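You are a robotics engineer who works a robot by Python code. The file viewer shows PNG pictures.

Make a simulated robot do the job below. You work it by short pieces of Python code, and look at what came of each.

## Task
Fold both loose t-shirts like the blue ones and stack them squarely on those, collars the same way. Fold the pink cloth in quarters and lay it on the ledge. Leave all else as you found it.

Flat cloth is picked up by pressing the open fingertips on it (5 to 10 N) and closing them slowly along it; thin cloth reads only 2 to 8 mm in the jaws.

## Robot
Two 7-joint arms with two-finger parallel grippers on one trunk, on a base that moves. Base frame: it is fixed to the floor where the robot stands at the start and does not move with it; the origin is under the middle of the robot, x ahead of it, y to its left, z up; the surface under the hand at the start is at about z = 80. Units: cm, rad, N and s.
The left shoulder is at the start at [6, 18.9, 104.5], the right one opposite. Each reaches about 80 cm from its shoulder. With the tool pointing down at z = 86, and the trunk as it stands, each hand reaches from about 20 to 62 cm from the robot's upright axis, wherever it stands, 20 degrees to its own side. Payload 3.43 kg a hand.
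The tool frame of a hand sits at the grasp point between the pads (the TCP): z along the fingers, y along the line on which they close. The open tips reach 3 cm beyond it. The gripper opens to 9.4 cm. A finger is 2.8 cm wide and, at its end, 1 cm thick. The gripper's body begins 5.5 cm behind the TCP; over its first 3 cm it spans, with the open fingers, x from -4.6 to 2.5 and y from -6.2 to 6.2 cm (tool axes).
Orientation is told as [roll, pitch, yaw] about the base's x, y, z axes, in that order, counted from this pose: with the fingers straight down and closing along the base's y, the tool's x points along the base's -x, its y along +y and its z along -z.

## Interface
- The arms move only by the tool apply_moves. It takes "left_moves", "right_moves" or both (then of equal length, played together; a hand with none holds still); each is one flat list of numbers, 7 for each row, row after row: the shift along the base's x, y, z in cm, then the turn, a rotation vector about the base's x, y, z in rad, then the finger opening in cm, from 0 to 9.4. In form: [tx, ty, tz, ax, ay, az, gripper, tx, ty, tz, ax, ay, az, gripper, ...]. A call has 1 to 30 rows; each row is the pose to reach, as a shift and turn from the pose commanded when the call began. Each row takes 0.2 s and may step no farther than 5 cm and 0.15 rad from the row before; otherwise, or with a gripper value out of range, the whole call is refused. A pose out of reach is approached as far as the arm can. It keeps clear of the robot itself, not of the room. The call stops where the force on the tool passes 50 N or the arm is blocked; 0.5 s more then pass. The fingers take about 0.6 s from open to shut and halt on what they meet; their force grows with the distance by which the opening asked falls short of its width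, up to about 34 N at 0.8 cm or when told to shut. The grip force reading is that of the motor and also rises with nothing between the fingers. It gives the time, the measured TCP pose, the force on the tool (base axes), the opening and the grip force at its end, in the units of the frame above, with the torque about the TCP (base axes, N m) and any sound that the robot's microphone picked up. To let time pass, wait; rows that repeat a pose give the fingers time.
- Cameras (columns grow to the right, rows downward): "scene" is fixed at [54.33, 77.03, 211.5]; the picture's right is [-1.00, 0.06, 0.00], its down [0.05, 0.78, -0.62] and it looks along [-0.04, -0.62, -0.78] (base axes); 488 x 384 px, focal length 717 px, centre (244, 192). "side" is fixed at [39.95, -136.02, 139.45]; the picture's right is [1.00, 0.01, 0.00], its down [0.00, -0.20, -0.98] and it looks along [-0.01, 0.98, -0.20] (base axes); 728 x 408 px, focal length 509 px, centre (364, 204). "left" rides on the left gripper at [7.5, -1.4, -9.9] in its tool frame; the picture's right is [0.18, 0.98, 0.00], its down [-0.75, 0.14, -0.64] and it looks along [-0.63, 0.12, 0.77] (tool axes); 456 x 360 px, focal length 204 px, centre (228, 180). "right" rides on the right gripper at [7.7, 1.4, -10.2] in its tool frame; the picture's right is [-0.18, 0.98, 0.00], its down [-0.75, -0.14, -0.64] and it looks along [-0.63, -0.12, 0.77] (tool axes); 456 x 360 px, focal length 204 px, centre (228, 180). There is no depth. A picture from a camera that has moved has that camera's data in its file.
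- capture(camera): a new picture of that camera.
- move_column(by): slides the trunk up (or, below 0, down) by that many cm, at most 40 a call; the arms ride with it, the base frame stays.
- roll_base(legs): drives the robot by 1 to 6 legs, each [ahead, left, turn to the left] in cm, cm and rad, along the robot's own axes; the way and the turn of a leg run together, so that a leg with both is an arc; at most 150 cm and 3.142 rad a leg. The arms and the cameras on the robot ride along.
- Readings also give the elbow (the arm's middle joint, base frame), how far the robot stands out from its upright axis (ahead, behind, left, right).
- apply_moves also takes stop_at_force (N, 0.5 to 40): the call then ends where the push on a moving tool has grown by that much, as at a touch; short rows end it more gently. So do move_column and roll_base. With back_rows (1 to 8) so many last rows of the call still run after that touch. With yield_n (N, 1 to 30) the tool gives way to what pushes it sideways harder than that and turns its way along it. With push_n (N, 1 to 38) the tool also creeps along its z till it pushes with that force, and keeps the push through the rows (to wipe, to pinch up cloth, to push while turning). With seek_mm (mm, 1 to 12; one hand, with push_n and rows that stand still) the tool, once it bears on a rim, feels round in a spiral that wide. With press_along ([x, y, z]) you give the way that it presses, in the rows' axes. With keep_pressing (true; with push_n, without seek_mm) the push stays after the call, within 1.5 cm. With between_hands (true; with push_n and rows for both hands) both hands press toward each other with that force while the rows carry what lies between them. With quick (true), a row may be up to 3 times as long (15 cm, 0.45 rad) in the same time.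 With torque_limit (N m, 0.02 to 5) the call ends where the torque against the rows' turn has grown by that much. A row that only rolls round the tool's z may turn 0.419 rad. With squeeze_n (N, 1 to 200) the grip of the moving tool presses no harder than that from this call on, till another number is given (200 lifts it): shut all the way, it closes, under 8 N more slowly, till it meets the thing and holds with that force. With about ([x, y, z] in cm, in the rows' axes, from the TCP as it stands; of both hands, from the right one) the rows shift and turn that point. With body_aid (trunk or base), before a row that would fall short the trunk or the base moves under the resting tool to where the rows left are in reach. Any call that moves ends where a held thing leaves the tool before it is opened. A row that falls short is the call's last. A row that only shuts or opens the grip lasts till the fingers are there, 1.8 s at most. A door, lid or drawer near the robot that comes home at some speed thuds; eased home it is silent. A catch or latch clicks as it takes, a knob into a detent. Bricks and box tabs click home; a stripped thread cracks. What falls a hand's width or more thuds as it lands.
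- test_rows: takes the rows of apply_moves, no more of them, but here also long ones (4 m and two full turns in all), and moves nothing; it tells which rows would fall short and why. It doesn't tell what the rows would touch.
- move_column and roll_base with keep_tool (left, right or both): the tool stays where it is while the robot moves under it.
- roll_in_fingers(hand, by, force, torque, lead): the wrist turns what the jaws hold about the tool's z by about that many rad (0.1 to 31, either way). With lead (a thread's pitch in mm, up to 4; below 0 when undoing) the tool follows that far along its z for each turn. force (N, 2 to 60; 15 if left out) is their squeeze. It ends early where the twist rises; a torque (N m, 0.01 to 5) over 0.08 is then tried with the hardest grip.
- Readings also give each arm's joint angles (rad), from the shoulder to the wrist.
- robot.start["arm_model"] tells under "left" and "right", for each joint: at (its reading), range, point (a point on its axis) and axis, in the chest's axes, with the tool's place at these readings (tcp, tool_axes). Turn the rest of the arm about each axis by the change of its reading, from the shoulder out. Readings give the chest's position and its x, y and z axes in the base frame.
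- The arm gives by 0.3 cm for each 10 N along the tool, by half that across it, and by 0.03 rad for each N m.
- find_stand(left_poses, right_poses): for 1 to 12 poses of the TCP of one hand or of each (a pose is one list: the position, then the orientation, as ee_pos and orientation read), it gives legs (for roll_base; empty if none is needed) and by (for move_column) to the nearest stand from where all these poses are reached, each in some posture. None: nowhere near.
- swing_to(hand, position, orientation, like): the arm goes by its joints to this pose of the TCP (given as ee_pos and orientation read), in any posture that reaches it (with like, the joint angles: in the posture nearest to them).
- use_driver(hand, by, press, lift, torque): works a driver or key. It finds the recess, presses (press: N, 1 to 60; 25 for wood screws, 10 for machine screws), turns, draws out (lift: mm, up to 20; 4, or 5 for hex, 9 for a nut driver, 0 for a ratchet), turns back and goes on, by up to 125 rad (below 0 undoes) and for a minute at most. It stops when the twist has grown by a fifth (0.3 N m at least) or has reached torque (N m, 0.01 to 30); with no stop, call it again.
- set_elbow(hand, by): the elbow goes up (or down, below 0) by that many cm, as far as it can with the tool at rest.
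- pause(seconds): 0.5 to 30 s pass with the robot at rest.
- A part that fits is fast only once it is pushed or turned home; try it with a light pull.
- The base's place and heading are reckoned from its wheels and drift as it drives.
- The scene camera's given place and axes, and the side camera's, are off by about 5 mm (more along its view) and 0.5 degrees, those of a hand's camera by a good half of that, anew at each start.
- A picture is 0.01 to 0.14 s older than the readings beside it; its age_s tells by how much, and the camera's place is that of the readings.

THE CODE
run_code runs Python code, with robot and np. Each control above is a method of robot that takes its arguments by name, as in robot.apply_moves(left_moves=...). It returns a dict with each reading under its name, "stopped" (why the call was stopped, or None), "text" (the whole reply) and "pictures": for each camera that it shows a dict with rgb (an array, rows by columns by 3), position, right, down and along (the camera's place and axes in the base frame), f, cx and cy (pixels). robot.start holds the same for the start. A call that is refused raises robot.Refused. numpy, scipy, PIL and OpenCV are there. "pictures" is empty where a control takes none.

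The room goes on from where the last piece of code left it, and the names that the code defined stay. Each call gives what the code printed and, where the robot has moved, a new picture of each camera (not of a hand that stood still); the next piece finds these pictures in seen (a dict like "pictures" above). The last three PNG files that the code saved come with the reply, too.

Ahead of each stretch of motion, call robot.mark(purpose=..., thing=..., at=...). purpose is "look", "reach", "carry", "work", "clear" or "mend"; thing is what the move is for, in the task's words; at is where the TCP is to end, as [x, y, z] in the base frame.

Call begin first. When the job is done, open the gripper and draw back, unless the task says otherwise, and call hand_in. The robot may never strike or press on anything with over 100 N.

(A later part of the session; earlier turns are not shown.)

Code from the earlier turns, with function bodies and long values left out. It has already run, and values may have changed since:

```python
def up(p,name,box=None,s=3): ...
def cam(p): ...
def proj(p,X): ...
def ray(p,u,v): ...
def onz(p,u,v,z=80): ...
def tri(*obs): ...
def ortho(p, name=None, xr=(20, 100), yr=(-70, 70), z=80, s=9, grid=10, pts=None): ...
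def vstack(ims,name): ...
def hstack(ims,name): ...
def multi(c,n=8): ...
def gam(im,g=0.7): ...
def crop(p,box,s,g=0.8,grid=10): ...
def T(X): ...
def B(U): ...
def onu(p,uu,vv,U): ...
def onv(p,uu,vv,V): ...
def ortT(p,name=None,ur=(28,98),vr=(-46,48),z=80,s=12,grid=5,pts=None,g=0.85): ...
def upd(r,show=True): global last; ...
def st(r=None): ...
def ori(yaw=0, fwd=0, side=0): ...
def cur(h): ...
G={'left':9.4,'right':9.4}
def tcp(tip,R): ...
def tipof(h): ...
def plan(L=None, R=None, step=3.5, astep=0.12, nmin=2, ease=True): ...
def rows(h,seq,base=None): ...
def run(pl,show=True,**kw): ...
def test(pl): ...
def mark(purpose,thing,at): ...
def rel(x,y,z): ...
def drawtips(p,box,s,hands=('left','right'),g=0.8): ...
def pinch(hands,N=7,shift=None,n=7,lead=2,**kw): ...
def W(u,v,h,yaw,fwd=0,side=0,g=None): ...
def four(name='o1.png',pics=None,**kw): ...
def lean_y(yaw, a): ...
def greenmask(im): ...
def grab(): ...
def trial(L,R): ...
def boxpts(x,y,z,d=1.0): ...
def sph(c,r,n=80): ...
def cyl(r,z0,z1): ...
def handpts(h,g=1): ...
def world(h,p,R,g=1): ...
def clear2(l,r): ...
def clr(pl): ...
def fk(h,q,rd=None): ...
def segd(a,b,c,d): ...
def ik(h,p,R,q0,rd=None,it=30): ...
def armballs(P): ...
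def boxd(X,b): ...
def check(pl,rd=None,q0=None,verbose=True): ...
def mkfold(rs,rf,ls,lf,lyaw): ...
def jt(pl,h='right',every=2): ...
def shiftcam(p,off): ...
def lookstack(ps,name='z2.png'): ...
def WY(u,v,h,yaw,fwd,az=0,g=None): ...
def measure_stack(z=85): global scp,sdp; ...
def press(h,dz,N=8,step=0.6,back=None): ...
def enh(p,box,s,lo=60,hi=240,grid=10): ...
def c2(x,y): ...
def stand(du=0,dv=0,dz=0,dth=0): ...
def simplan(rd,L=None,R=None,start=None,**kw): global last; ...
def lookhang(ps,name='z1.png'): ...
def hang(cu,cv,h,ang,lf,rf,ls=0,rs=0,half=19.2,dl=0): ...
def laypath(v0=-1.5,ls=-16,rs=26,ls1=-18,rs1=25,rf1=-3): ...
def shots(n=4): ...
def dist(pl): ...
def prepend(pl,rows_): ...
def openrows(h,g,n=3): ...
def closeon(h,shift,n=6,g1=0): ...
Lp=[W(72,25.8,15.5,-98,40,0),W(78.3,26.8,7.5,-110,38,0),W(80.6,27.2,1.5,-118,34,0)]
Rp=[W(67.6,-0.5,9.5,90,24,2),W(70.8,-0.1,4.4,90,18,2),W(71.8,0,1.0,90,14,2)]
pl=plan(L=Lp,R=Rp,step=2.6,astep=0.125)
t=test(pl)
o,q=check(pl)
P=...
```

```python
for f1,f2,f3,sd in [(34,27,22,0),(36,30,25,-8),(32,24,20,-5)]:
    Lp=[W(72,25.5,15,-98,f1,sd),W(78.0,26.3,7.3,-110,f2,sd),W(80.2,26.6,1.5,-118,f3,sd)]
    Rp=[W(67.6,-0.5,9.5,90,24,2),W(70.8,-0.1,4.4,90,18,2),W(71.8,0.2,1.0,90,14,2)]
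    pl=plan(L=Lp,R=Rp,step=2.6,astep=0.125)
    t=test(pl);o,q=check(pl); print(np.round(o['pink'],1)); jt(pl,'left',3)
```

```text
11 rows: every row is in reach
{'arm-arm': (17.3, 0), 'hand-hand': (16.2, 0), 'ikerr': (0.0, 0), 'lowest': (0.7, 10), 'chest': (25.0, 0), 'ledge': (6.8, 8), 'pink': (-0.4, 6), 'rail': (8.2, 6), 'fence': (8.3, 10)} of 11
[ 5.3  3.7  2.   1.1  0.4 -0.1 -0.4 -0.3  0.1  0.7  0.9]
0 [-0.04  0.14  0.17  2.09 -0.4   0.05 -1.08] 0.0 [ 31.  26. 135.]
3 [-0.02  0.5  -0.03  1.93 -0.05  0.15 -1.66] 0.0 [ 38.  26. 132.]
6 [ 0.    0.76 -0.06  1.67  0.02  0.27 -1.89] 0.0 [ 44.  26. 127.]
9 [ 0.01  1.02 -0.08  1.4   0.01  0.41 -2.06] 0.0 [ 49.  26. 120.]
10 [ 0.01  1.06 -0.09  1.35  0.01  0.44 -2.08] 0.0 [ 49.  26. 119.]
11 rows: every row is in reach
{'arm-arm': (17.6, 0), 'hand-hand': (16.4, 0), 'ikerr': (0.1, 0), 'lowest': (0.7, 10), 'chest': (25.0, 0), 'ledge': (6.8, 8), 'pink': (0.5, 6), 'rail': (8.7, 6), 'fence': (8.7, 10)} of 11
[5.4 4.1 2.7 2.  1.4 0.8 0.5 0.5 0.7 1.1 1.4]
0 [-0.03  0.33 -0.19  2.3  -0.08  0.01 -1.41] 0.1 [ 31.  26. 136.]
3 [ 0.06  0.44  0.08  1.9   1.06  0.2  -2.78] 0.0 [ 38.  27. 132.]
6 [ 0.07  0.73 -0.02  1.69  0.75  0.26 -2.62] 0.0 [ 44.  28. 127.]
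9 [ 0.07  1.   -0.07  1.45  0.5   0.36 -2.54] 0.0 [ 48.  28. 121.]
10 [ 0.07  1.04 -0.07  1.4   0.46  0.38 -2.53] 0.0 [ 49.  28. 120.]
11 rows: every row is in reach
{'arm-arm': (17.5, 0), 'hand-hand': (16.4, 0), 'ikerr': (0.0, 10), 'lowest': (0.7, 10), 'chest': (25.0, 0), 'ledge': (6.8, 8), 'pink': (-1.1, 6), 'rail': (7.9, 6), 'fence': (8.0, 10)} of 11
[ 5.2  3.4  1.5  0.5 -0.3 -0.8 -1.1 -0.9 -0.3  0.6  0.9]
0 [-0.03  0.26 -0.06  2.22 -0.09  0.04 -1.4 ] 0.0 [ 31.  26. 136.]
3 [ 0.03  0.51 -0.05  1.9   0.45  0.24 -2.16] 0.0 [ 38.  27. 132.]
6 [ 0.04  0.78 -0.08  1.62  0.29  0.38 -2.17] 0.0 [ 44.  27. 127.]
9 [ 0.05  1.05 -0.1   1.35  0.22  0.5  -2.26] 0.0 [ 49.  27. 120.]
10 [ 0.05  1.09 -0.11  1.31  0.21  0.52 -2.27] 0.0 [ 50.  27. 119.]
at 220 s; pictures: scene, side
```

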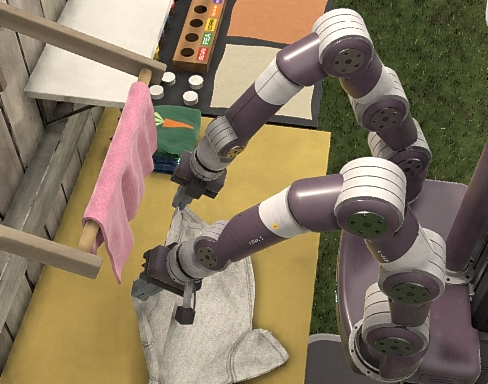

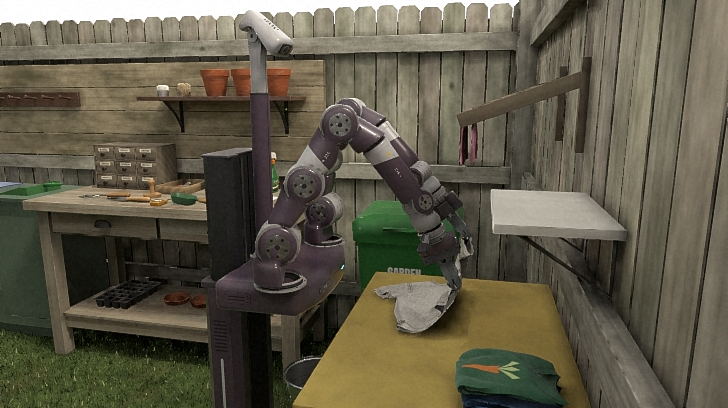

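```python
Lp=[W(72,25.5,15,-98,47,0),W(78.0,26.3,7.5,-108,50,0),W(80.2,26.6,1.9,-114,50,0)]
Rp=[W(67.6,-0.5,9.5,90,24,2),W(70.8,-0.1,4.4,90,18,2),W(71.8,0.2,1.0,90,14,2)]
pl=plan(L=Lp,R=Rp,step=2.6,astep=0.125)
t=test(pl);o,q=check(pl); print(np.round(o['pink'],1)); jt(pl,'left',3)
if 'every row is in reach' in t['text'] and min(o['hand-hand'])>3 and min(o['pink'])>2:
    mark('work','grey t-shirt far side',[78,26.6,84])
    r=run(pl)
    P=shots(); enh(P['side'],(360,240,530,345),8,lo=20,hi=220).save('o2.png')
    four(pics=P,ur=(33,88),vr=(-12,43),z=80.6,s=12)
```

```text
11 rows: every row is in reach
{'arm-arm': (17.3, 0), 'hand-hand': (16.2, 0), 'ikerr': (0.0, 0), 'lowest': (0.7, 10), 'chest': (24.8, 3), 'ledge': (6.8, 8), 'pink': (5.8, 1), 'rail': (11.3, 6), 'fence': (9.2, 10)} of 11
[5.9 5.8 5.8 6.4 7.  7.7 8.5 8.8 8.9 8.9 9. ]
0 [-0.04 -0.02  0.45  1.95 -0.56  0.05 -0.93] 0.0 [ 30.  26. 134.]
3 [-0.02 -0.19  1.19  1.31 -0.8   0.01 -0.9 ] 0.0 [ 33.  26. 127.]
6 [-0.   -0.02  1.46  0.84 -0.88 -0.   -0.97] 0.0 [ 36.  26. 120.]
9 [ 0.01  0.27  1.57  0.43 -0.94 -0.01 -1.04] 0.0 [ 39.  26. 113.]
10 [ 0.01  0.33  1.57  0.37 -0.95 -0.01 -1.05] 0.0 [ 39.  26. 112.]
t 223.0 stopped: None
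  l T [77.85 26.6  83.91] dir [ 0.76 -0.   -0.65] y [ 0.59 -0.41  0.7 ] F [-0.45 -0.3  -1.3 ] gap 0.12 33.5 elb [ 39.37  26.3  112.49]
  r T [71.06  0.06 84.05] dir [ 0.25  0.03 -0.97] y [-0.97  0.01 -0.25] F [0.07 0.63 0.  ] gap 0.35 34.0 elb [ 46.64  -5.3  122.89]
at 223 s; pictures: scene, right, left, side, o2.png, o1.png
```

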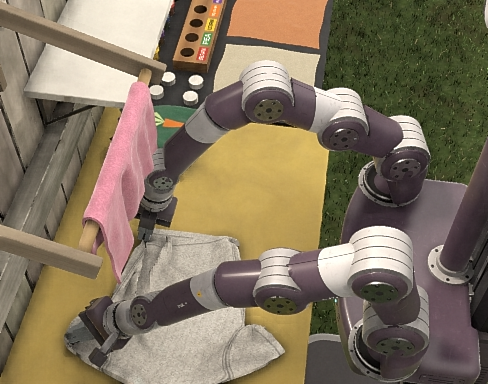

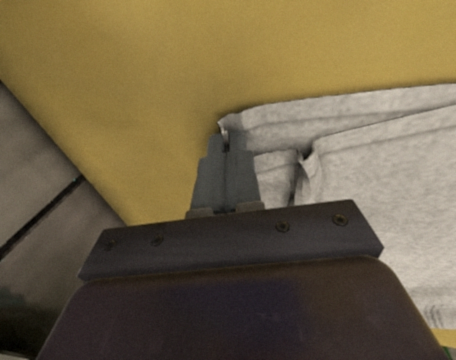

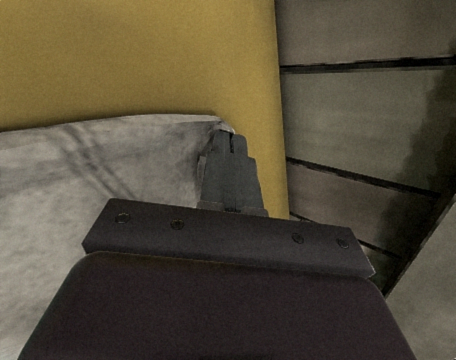

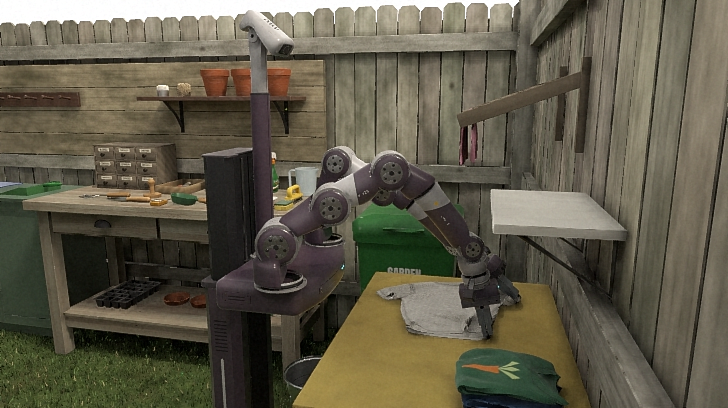

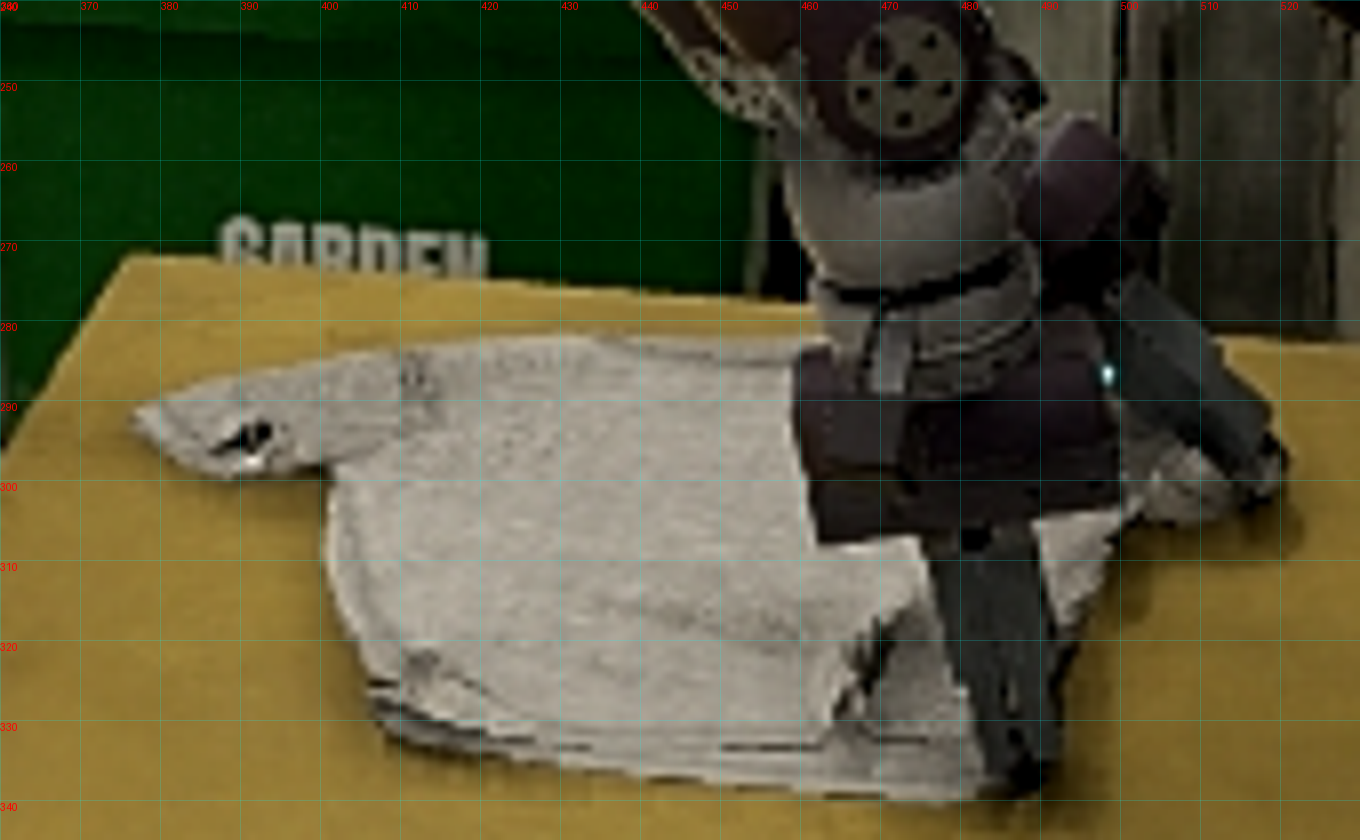

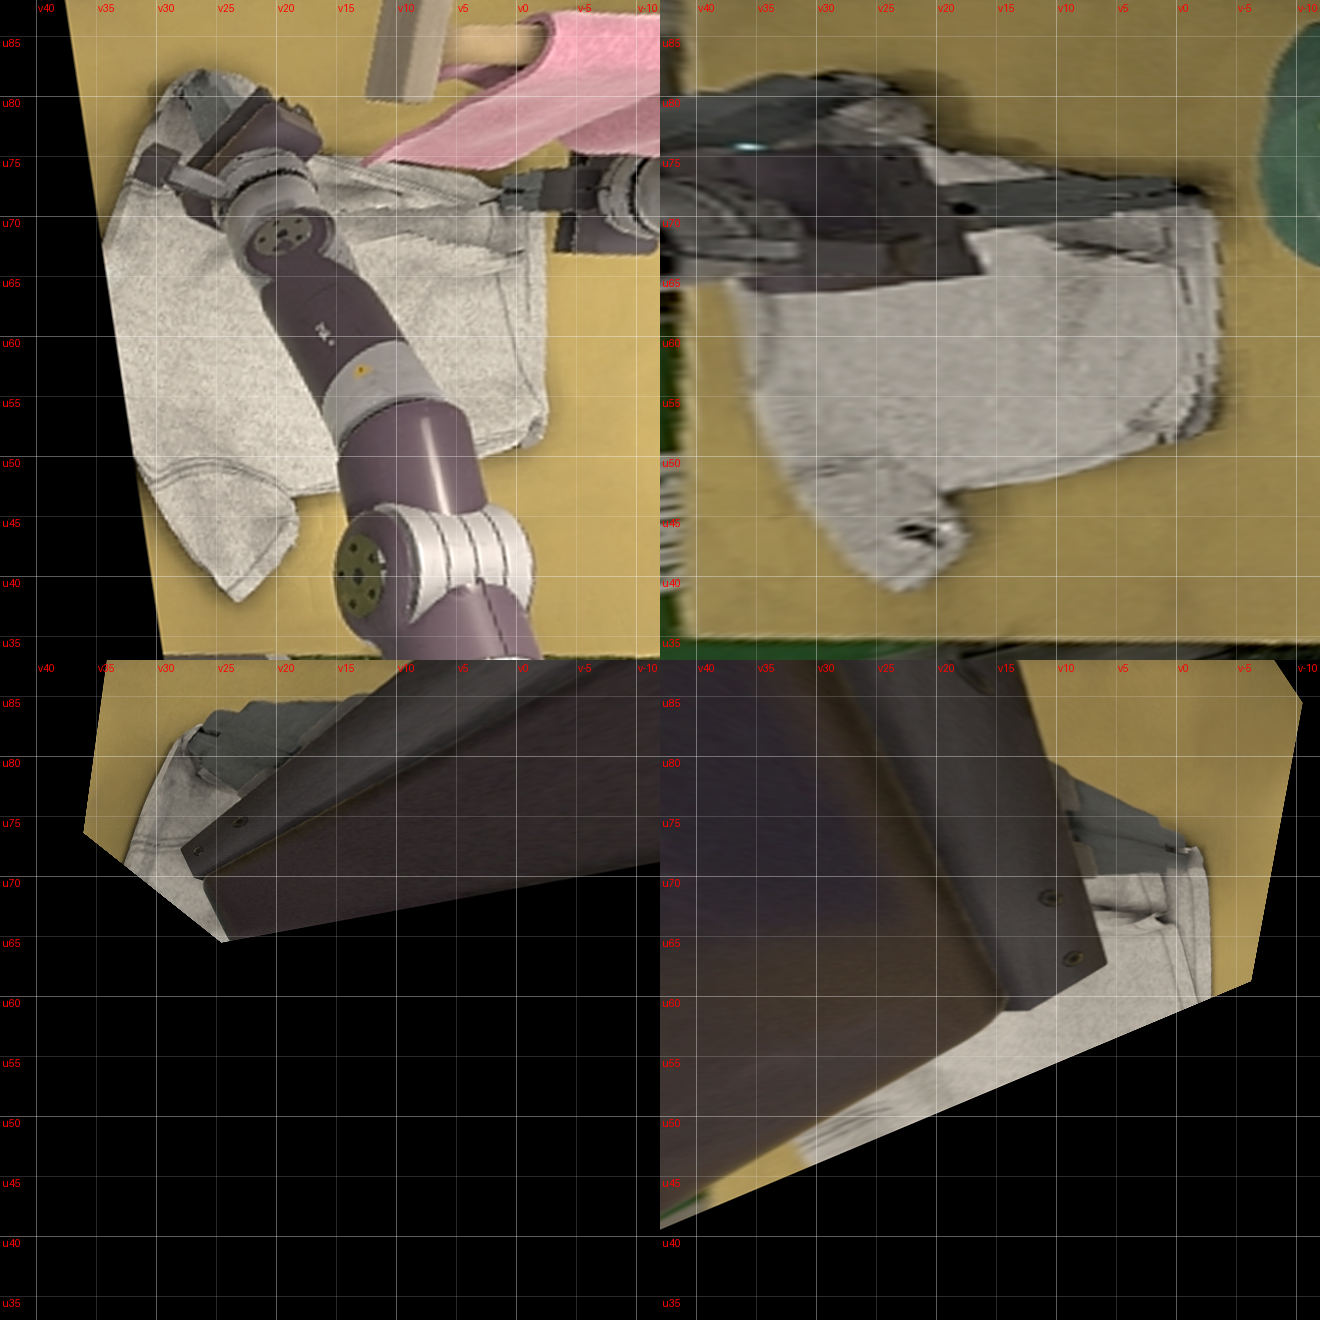

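```python
G['right']=2.4
pl=plan(R=[W(73.2,0,1.1,90,14,2,2.6),W(74.0,-0.6,3.2,90,14,2,3),W(72.5,-2.5,8,90,14,4,3)],step=2.0)
pl=prepend(pl,{'right':openrows('right',2.4,3)})
t=test(pl);o,q=check(pl)
if 'every row is in reach' in t['text'] and min(o['ledge'])>2.5:
    mark('mend','grey t-shirt far hem corner',[71.8,-2.7,91])
    r=run(pl)
    P=shots(); enh(P['right'],(170,60,456,260),4.8,lo=30,hi=220).save('o2.png')
    four(pics=P,ur=(45,82),vr=(-10,25),z=80.7,s=18)
```

```text
9 rows: every row is in reach
{'arm-arm': (18.0, 0), 'hand-hand': (16.7, 0), 'ikerr': (0.0, 3), 'lowest': (0.6, 0), 'chest': (32.5, 0), 'ledge': (2.2, 8), 'pink': (9.0, 0), 'rail': (10.9, 7), 'fence': (13.7, 5)} of 9
at 223 s; pictures: scene, side
```

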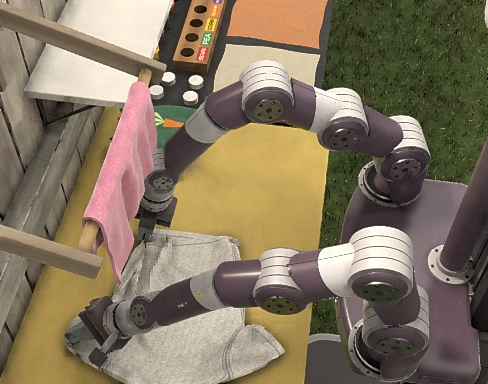

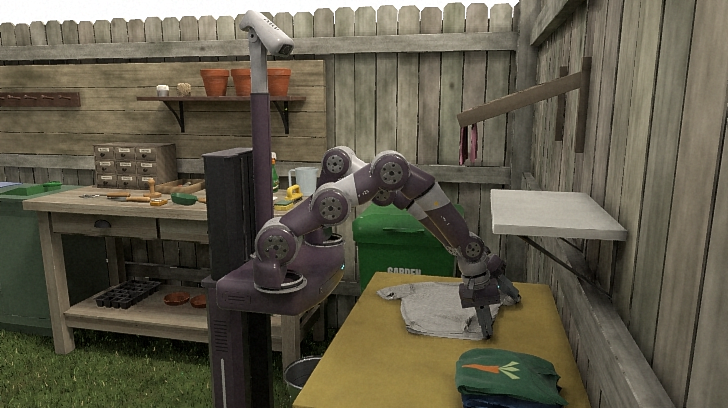

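```python
G['right']=2.4
pl=plan(R=[W(73.2,0,1.2,90,16,2,2.6),W(73.8,-0.4,3.2,90,20,2,3),W(71.0,-2.0,7.5,90,20,3,3)],step=2.0)
pl=prepend(pl,{'right':openrows('right',2.4,3)})
t=test(pl);o,q=check(pl)
if 'every row is in reach' in t['text'] and min(o['ledge'])>3:
    mark('mend','grey t-shirt far hem corner',[70,-2.2,90.4])
    r=run(pl)
    P=shots(); enh(P['right'],(170,60,456,260),4.8,lo=30,hi=220).save('o2.png')
    four(pics=P,ur=(45,82),vr=(-10,25),z=80.7,s=18)
```

```text
9 rows: every row is in reach
{'arm-arm': (18.0, 0), 'hand-hand': (16.7, 0), 'ikerr': (0.0, 8), 'lowest': (0.6, 0), 'chest': (31.3, 8), 'ledge': (5.3, 6), 'pink': (9.0, 0), 'rail': (11.2, 6), 'fence': (14.5, 5)} of 9
t 225.5 stopped: None
  l T [77.88 26.6  83.91] dir [ 0.76 -0.   -0.65] y [ 0.59 -0.41  0.7 ] F [-0.59 -0.13 -1.3 ] gap 0.12 33.7 elb [ 39.37  26.3  112.49]
  r T [69.96 -2.14 90.4 ] dir [ 0.34  0.05 -0.94] y [-0.94  0.01 -0.34] F [0.13 0.34 0.1 ] gap 2.85 0.0 elb [ 42.86  -7.21 128.  ]
at 226 s; pictures: scene, right, side, o2.png, o1.png
```

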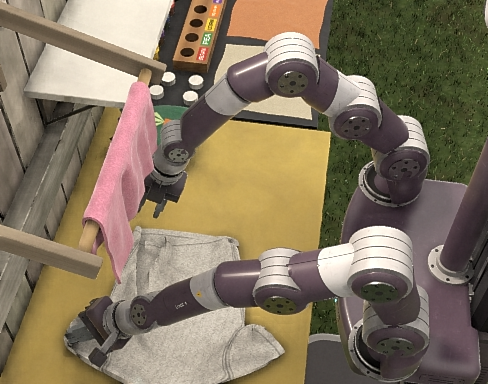

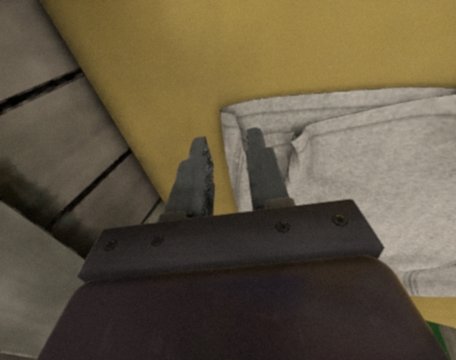

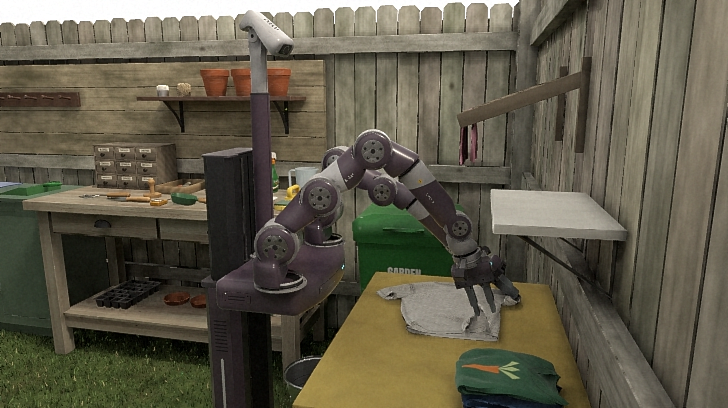

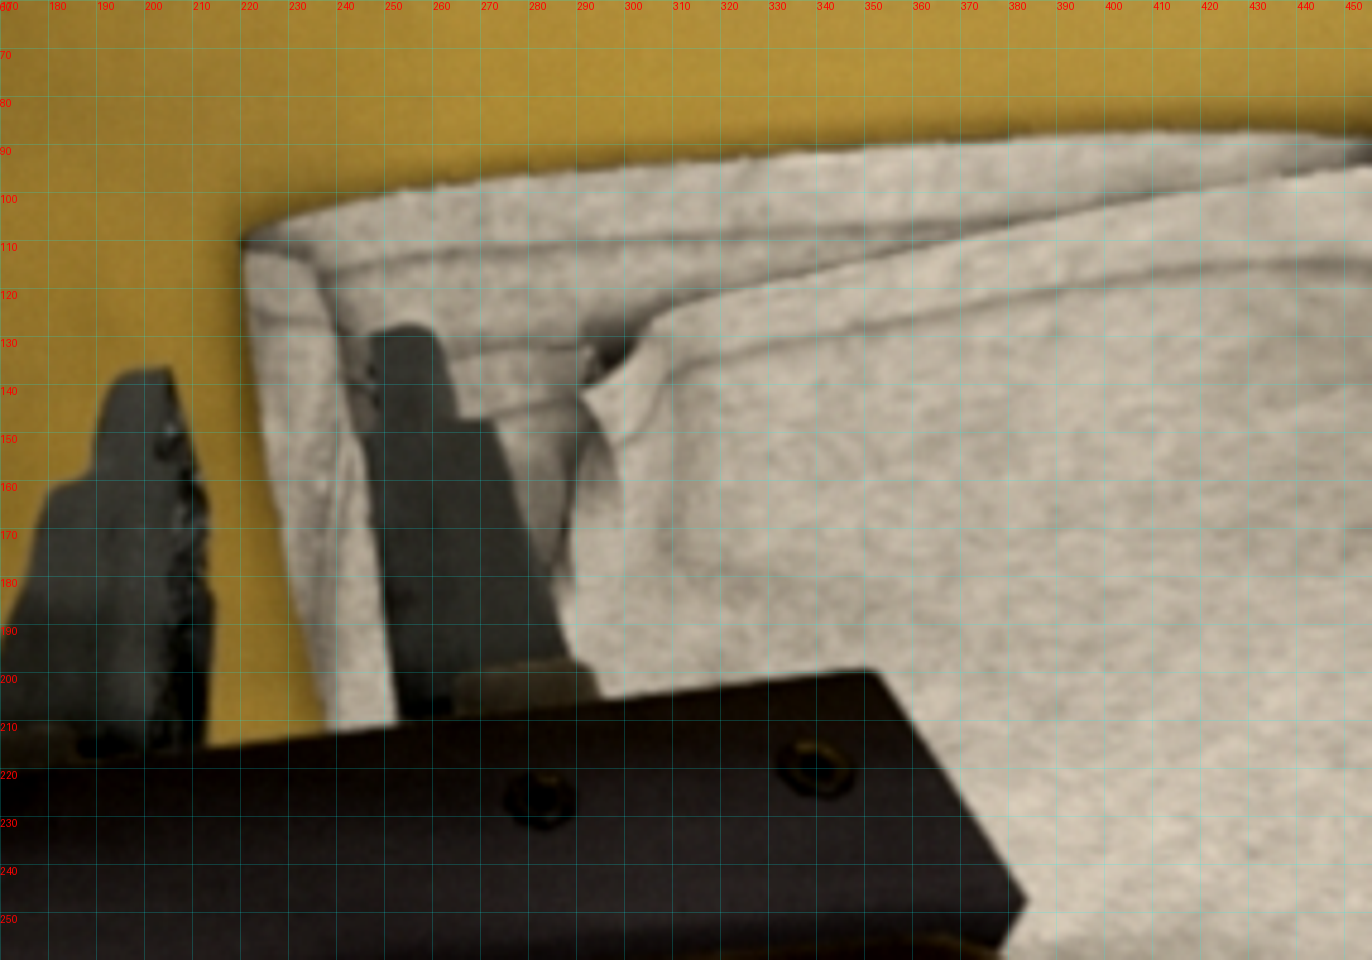

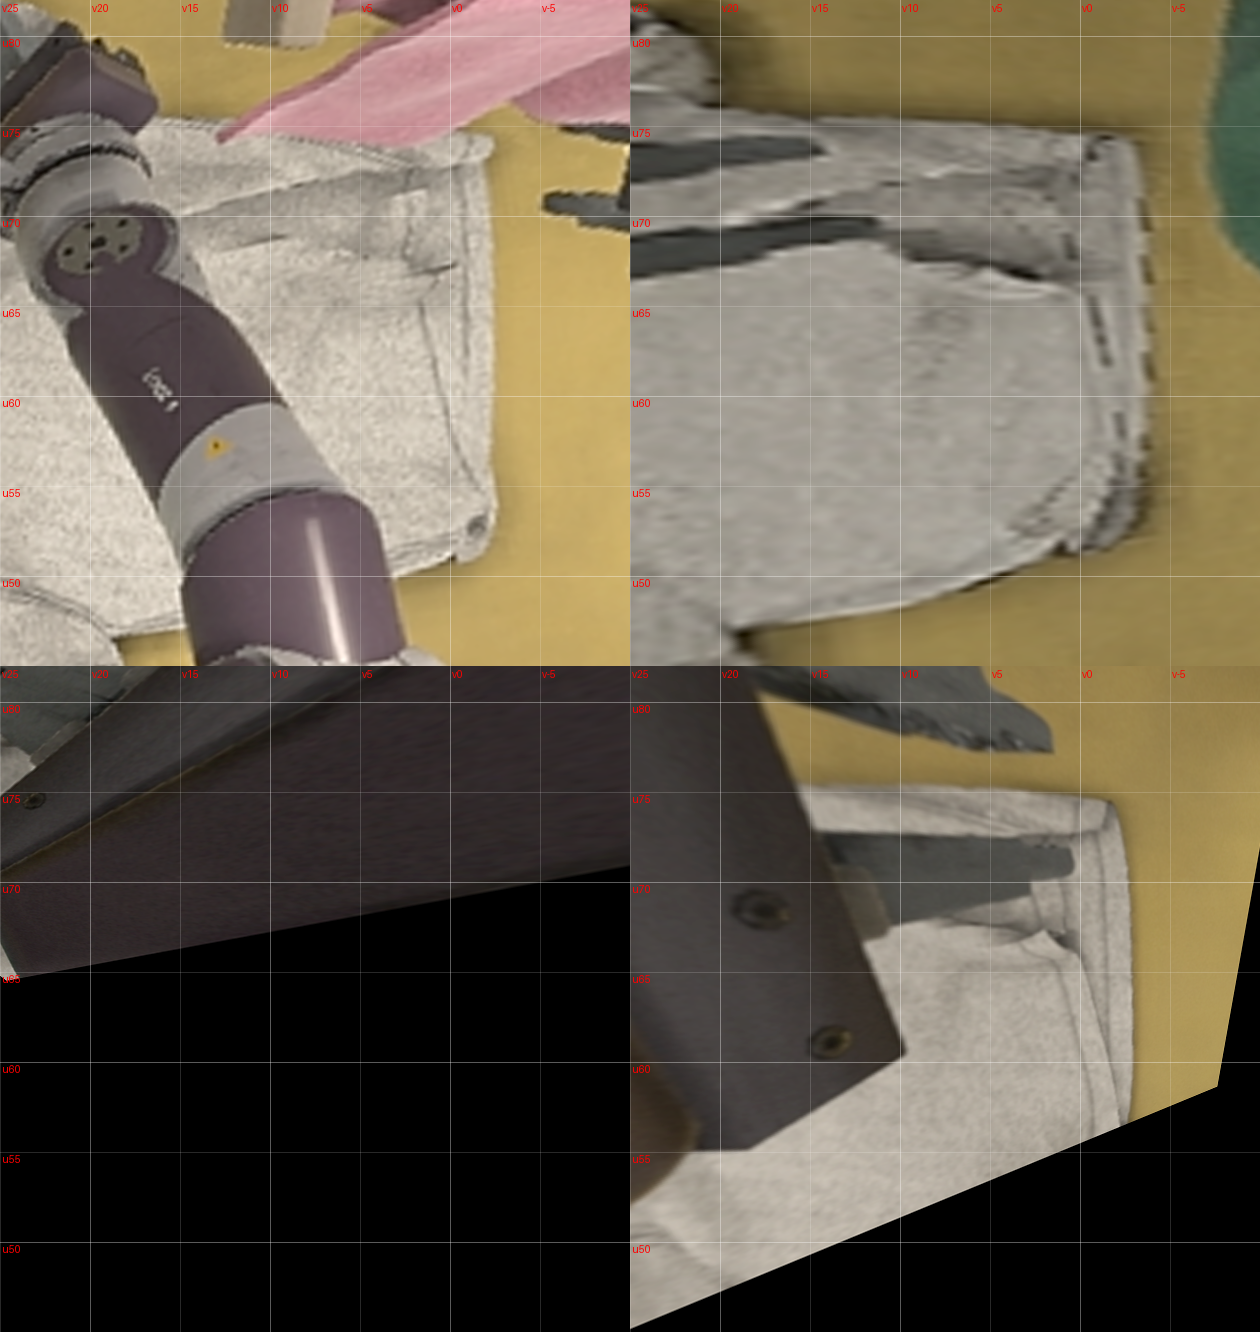

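```python
Rc,S,C=P['right'],P['side'],P['scene']
a=enh(C,(125,220,185,280),12,lo=80,hi=250,grid=5); b=enh(S,(465,305,510,350),16,lo=20,hi=200,grid=5); hstack([a,b],'o1.png')
print(proj(C,B(np.array([[72.8,-1.2,81],[74.5,-1.7,80.5]]))),proj(S,B(np.array([[72.8,-1.2,81],[74.5,-1.7,80.5]]))))
for px in [(221,111),(233,113),(238,123),(241,140),(245,160)]: print(px,[T(onz(Rc,*px,z=z)).round(1) for z in (80.5,81.5)])
```

```text
[[141.95 230.24]
 [135.35 228.84]] [[491.23 336.26]
 [498.18 339.7 ]]
(221, 111) [array([74.5, -1.5, 80.5]), array([74. , -2. , 81.5])]
(233, 113) [array([73.2, -1.3, 80.5]), array([72.8, -1.8, 81.5])]
(238, 123) [array([72.8, -0.1, 80.5]), array([72.4, -0.7, 81.5])]
(241, 140) [array([72.8,  2. , 80.5]), array([72.4,  1.3, 81.5])]
(245, 160) [array([72.8,  4.9, 80.5]), array([72.4,  4. , 81.5])]
at 226 s; pictures: o1.png
```

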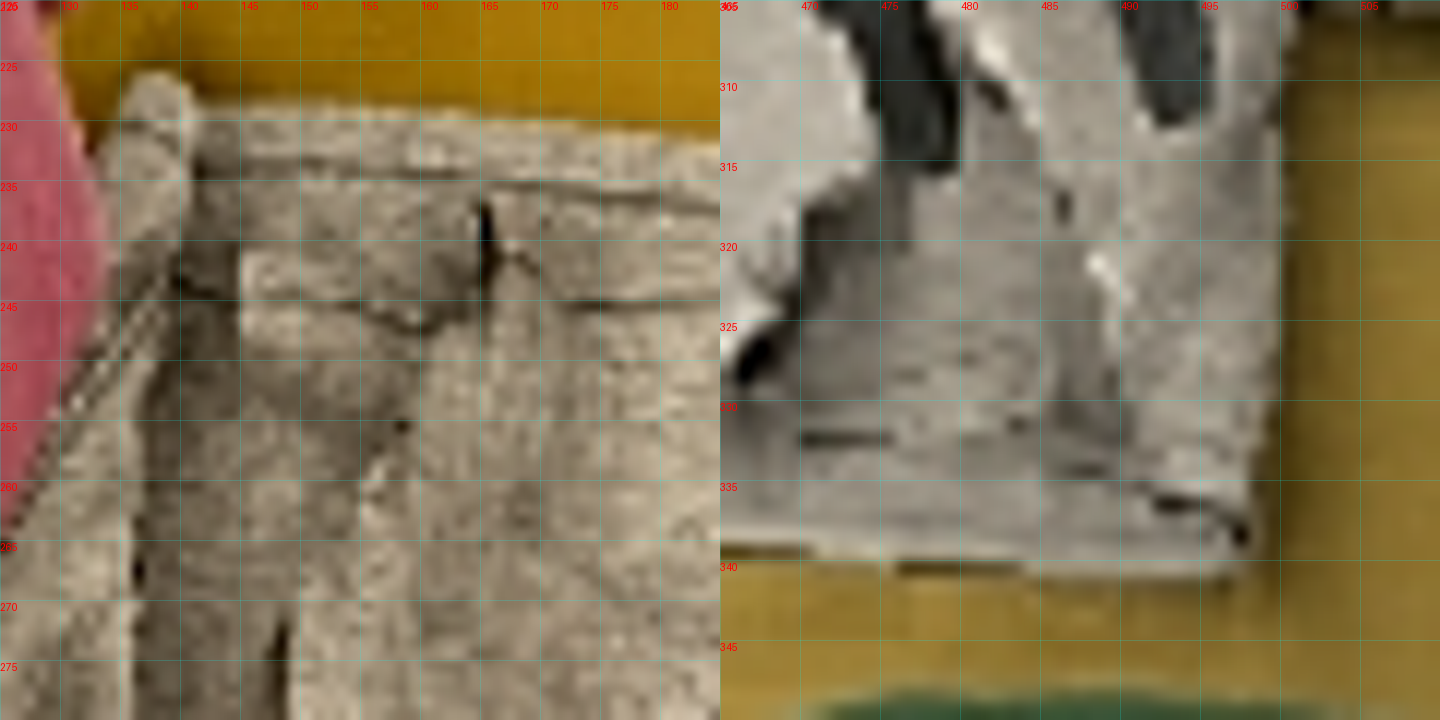

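```python
pl=plan(R=[W(72.6,1.6,3.4,90,14,3,3.3),W(73.3,2.5,0.75,90,11,3,3.3)],step=2.2)
t=test(pl);o,q=check(pl)
if 'every row is in reach' in t['text'] and min(o['ledge'])>3 and min(o['pink'])>1:
    mark('reach','grey t-shirt far hem corner',[72.8,2.4,83.8])
    r=run(pl)
    a=enh(multi('right',3),(150,70,310,210),4.5,lo=30,hi=220)
    r=closeon('right',[1.0,0,0.45])
    b=enh(multi('right',3),(150,70,310,210),4.5,lo=30,hi=220); hstack([a,b],'o1.png')
```

```text
5 rows: every row is in reach
{'arm-arm': (16.2, 4), 'hand-hand': (14.6, 4), 'ikerr': (0.0, 4), 'lowest': (0.3, 4), 'chest': (31.9, 0), 'ledge': (5.3, 1), 'pink': (7.6, 3), 'rail': (10.8, 1), 'fence': (13.9, 4)} of 5
t 227.1 stopped: None
  l T [77.86 26.62 83.94] dir [ 0.76 -0.   -0.65] y [ 0.59 -0.41  0.7 ] F [-0.41  0.01 -1.4 ] gap 0.12 33.7 elb [ 39.37  26.3  112.49]
  r T [72.74  2.36 83.8 ] dir [ 0.19  0.06 -0.98] y [-0.98  0.   -0.19] F [-0.28  0.35  2.8 ] gap 3.16 0.1 elb [ 47.78  -4.43 120.69]
t 228.6 stopped: None
  l T [77.88 26.62 83.91] dir [ 0.76 -0.   -0.65] y [ 0.59 -0.41  0.7 ] F [-0.49 -0.1  -1.3 ] gap 0.12 33.7 elb [ 39.37  26.3  112.49]
  r T [73.77  2.37 84.25] dir [ 0.19  0.05 -0.98] y [-0.98  0.   -0.19] F [-0.12  0.08 -0.5 ] gap 0.31 34.1 elb [ 48.08  -4.49 120.1 ]
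at 229 s; pictures: scene, right, side, o1.png
```

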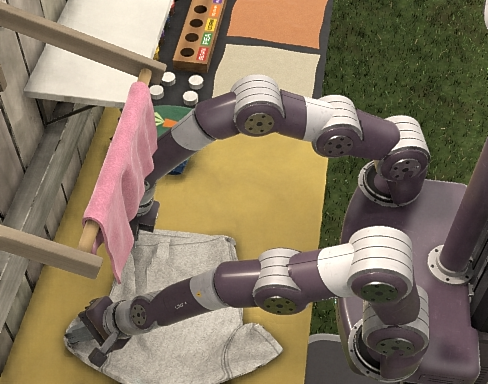

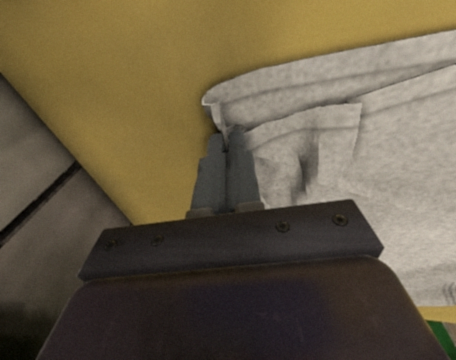

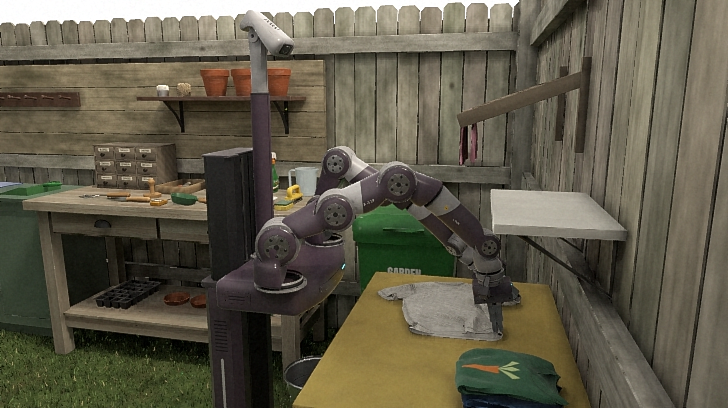

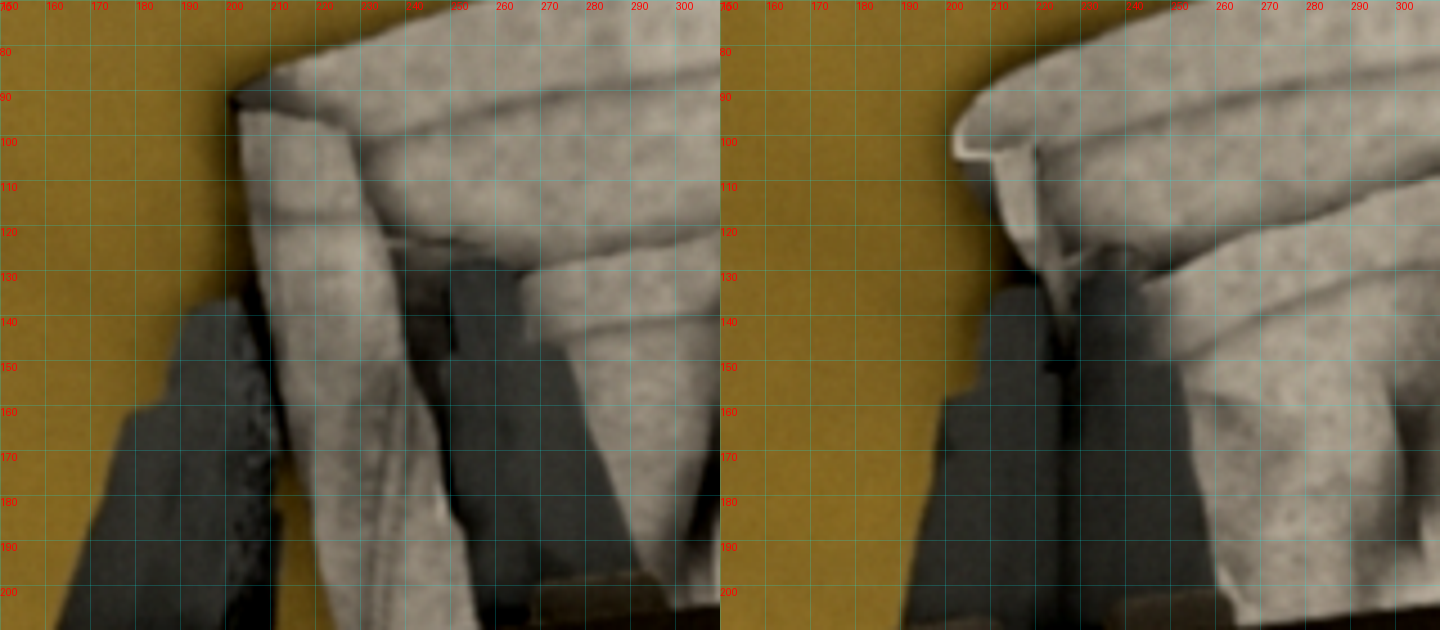

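```python
Lp=[W(78.0,26.6,7.0,-106,50,0),W(71,26.6,10.6,-88,50,0),W(64.0,26.6,7.6,-70,50,0),W(60.4,26.6,2.4,-60,48,0)]
Rp=[W(74.4,1.4,4.0,90,20,3),W(70.8,0.6,6.0,90,32,2),W(67.4,0.4,4.4,90,42,1),W(65.6,0.4,1.9,90,46,0)]
pl=plan(L=Lp,R=Rp,step=2.4,astep=0.11)
t=test(pl);o,q=check(pl); print(dist(pl)); jt(pl,'left',3); jt(pl,'right',3)
if 'every row is in reach' in t['text'] and min(o['hand-hand'])>3 and min(o['pink'])>2 and min(o['ledge'])>3:
    mark('work','grey t-shirt far side',[58.2,26.6,84.5])
    r=run(pl)
    P=shots(); enh(P['side'],(360,240,530,345),8,lo=20,hi=220).save('o2.png')
    four(pics=P,ur=(33,88),vr=(-12,43),z=80.8,s=12)
```

```text
13 rows: every row is in reach
{'arm-arm': (16.6, 0), 'hand-hand': (14.9, 0), 'ikerr': (3.5, 7), 'lowest': (1.1, 12), 'chest': (8.9, 12), 'ledge': (5.2, 0), 'pink': (7.7, 1), 'rail': (11.2, 3), 'fence': (9.5, 0)} of 13
[25.0, 25.3, 25.6, 25.9, 26.2, 26.4, 26.4, 26.5, 26.6, 26.6, 26.7, 26.7, 26.7]
0 [ 0.01  0.28  1.54  0.47 -0.87 -0.02 -1.1 ] 0.0 [ 39.  26. 113.]
3 [ 0.01 -0.07  1.58  0.77 -0.77 -0.02 -0.99] 0.0 [ 35.  26. 119.]
6 [ 0.02 -0.31  1.66  1.   -0.28 -0.07 -1.21] 2.3 [ 32.  26. 121.]
9 [ 0.02 -0.31  1.36  1.66 -0.04 -0.43 -1.18] 0.0 [ 31.  26. 126.]
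12 [ 0.02 -0.27  1.46  1.67 -0.04 -0.57 -1.03] 0.0 [ 32.  26. 123.]
0 [-0.25  1.04 -0.14  1.42 -0.    0.6  -1.31] 0.0 [ 48.  -5. 121.]
3 [-0.26  0.84 -0.08  1.69 -0.22  0.28 -1.11] 0.0 [ 45.  -5. 125.]
6 [-0.3   0.3   0.72  1.51 -1.38  0.14  0.07] 0.0 [ 40.  -6. 126.]
9 [-0.36 -0.18  1.56  1.09 -1.73  0.23  0.44] 0.0 [ 33.  -7. 121.]
12 [-0.41 -0.19  1.66  1.11 -2.14  0.35  0.88] 0.0 [ 33.  -7. 119.]
t 233.3 stopped: None
  l T [58.21 26.56 84.51] dir [ 0.74  0.01 -0.67] y [0.58 0.5  0.65] F [-0.5   0.41 -1.1 ] gap 0.12 34.4 elb [ 37.72  26.36 125.1 ]
  r T [63.41  0.35 84.09] dir [ 0.72  0.01 -0.69] y [-0.69 -0.   -0.72] F [0.17 0.65 0.1 ] gap 0.31 34.2 elb [ 32.31  -6.69 119.11]
at 235 s; pictures: scene, right, left, side, o2.png, o1.png
```

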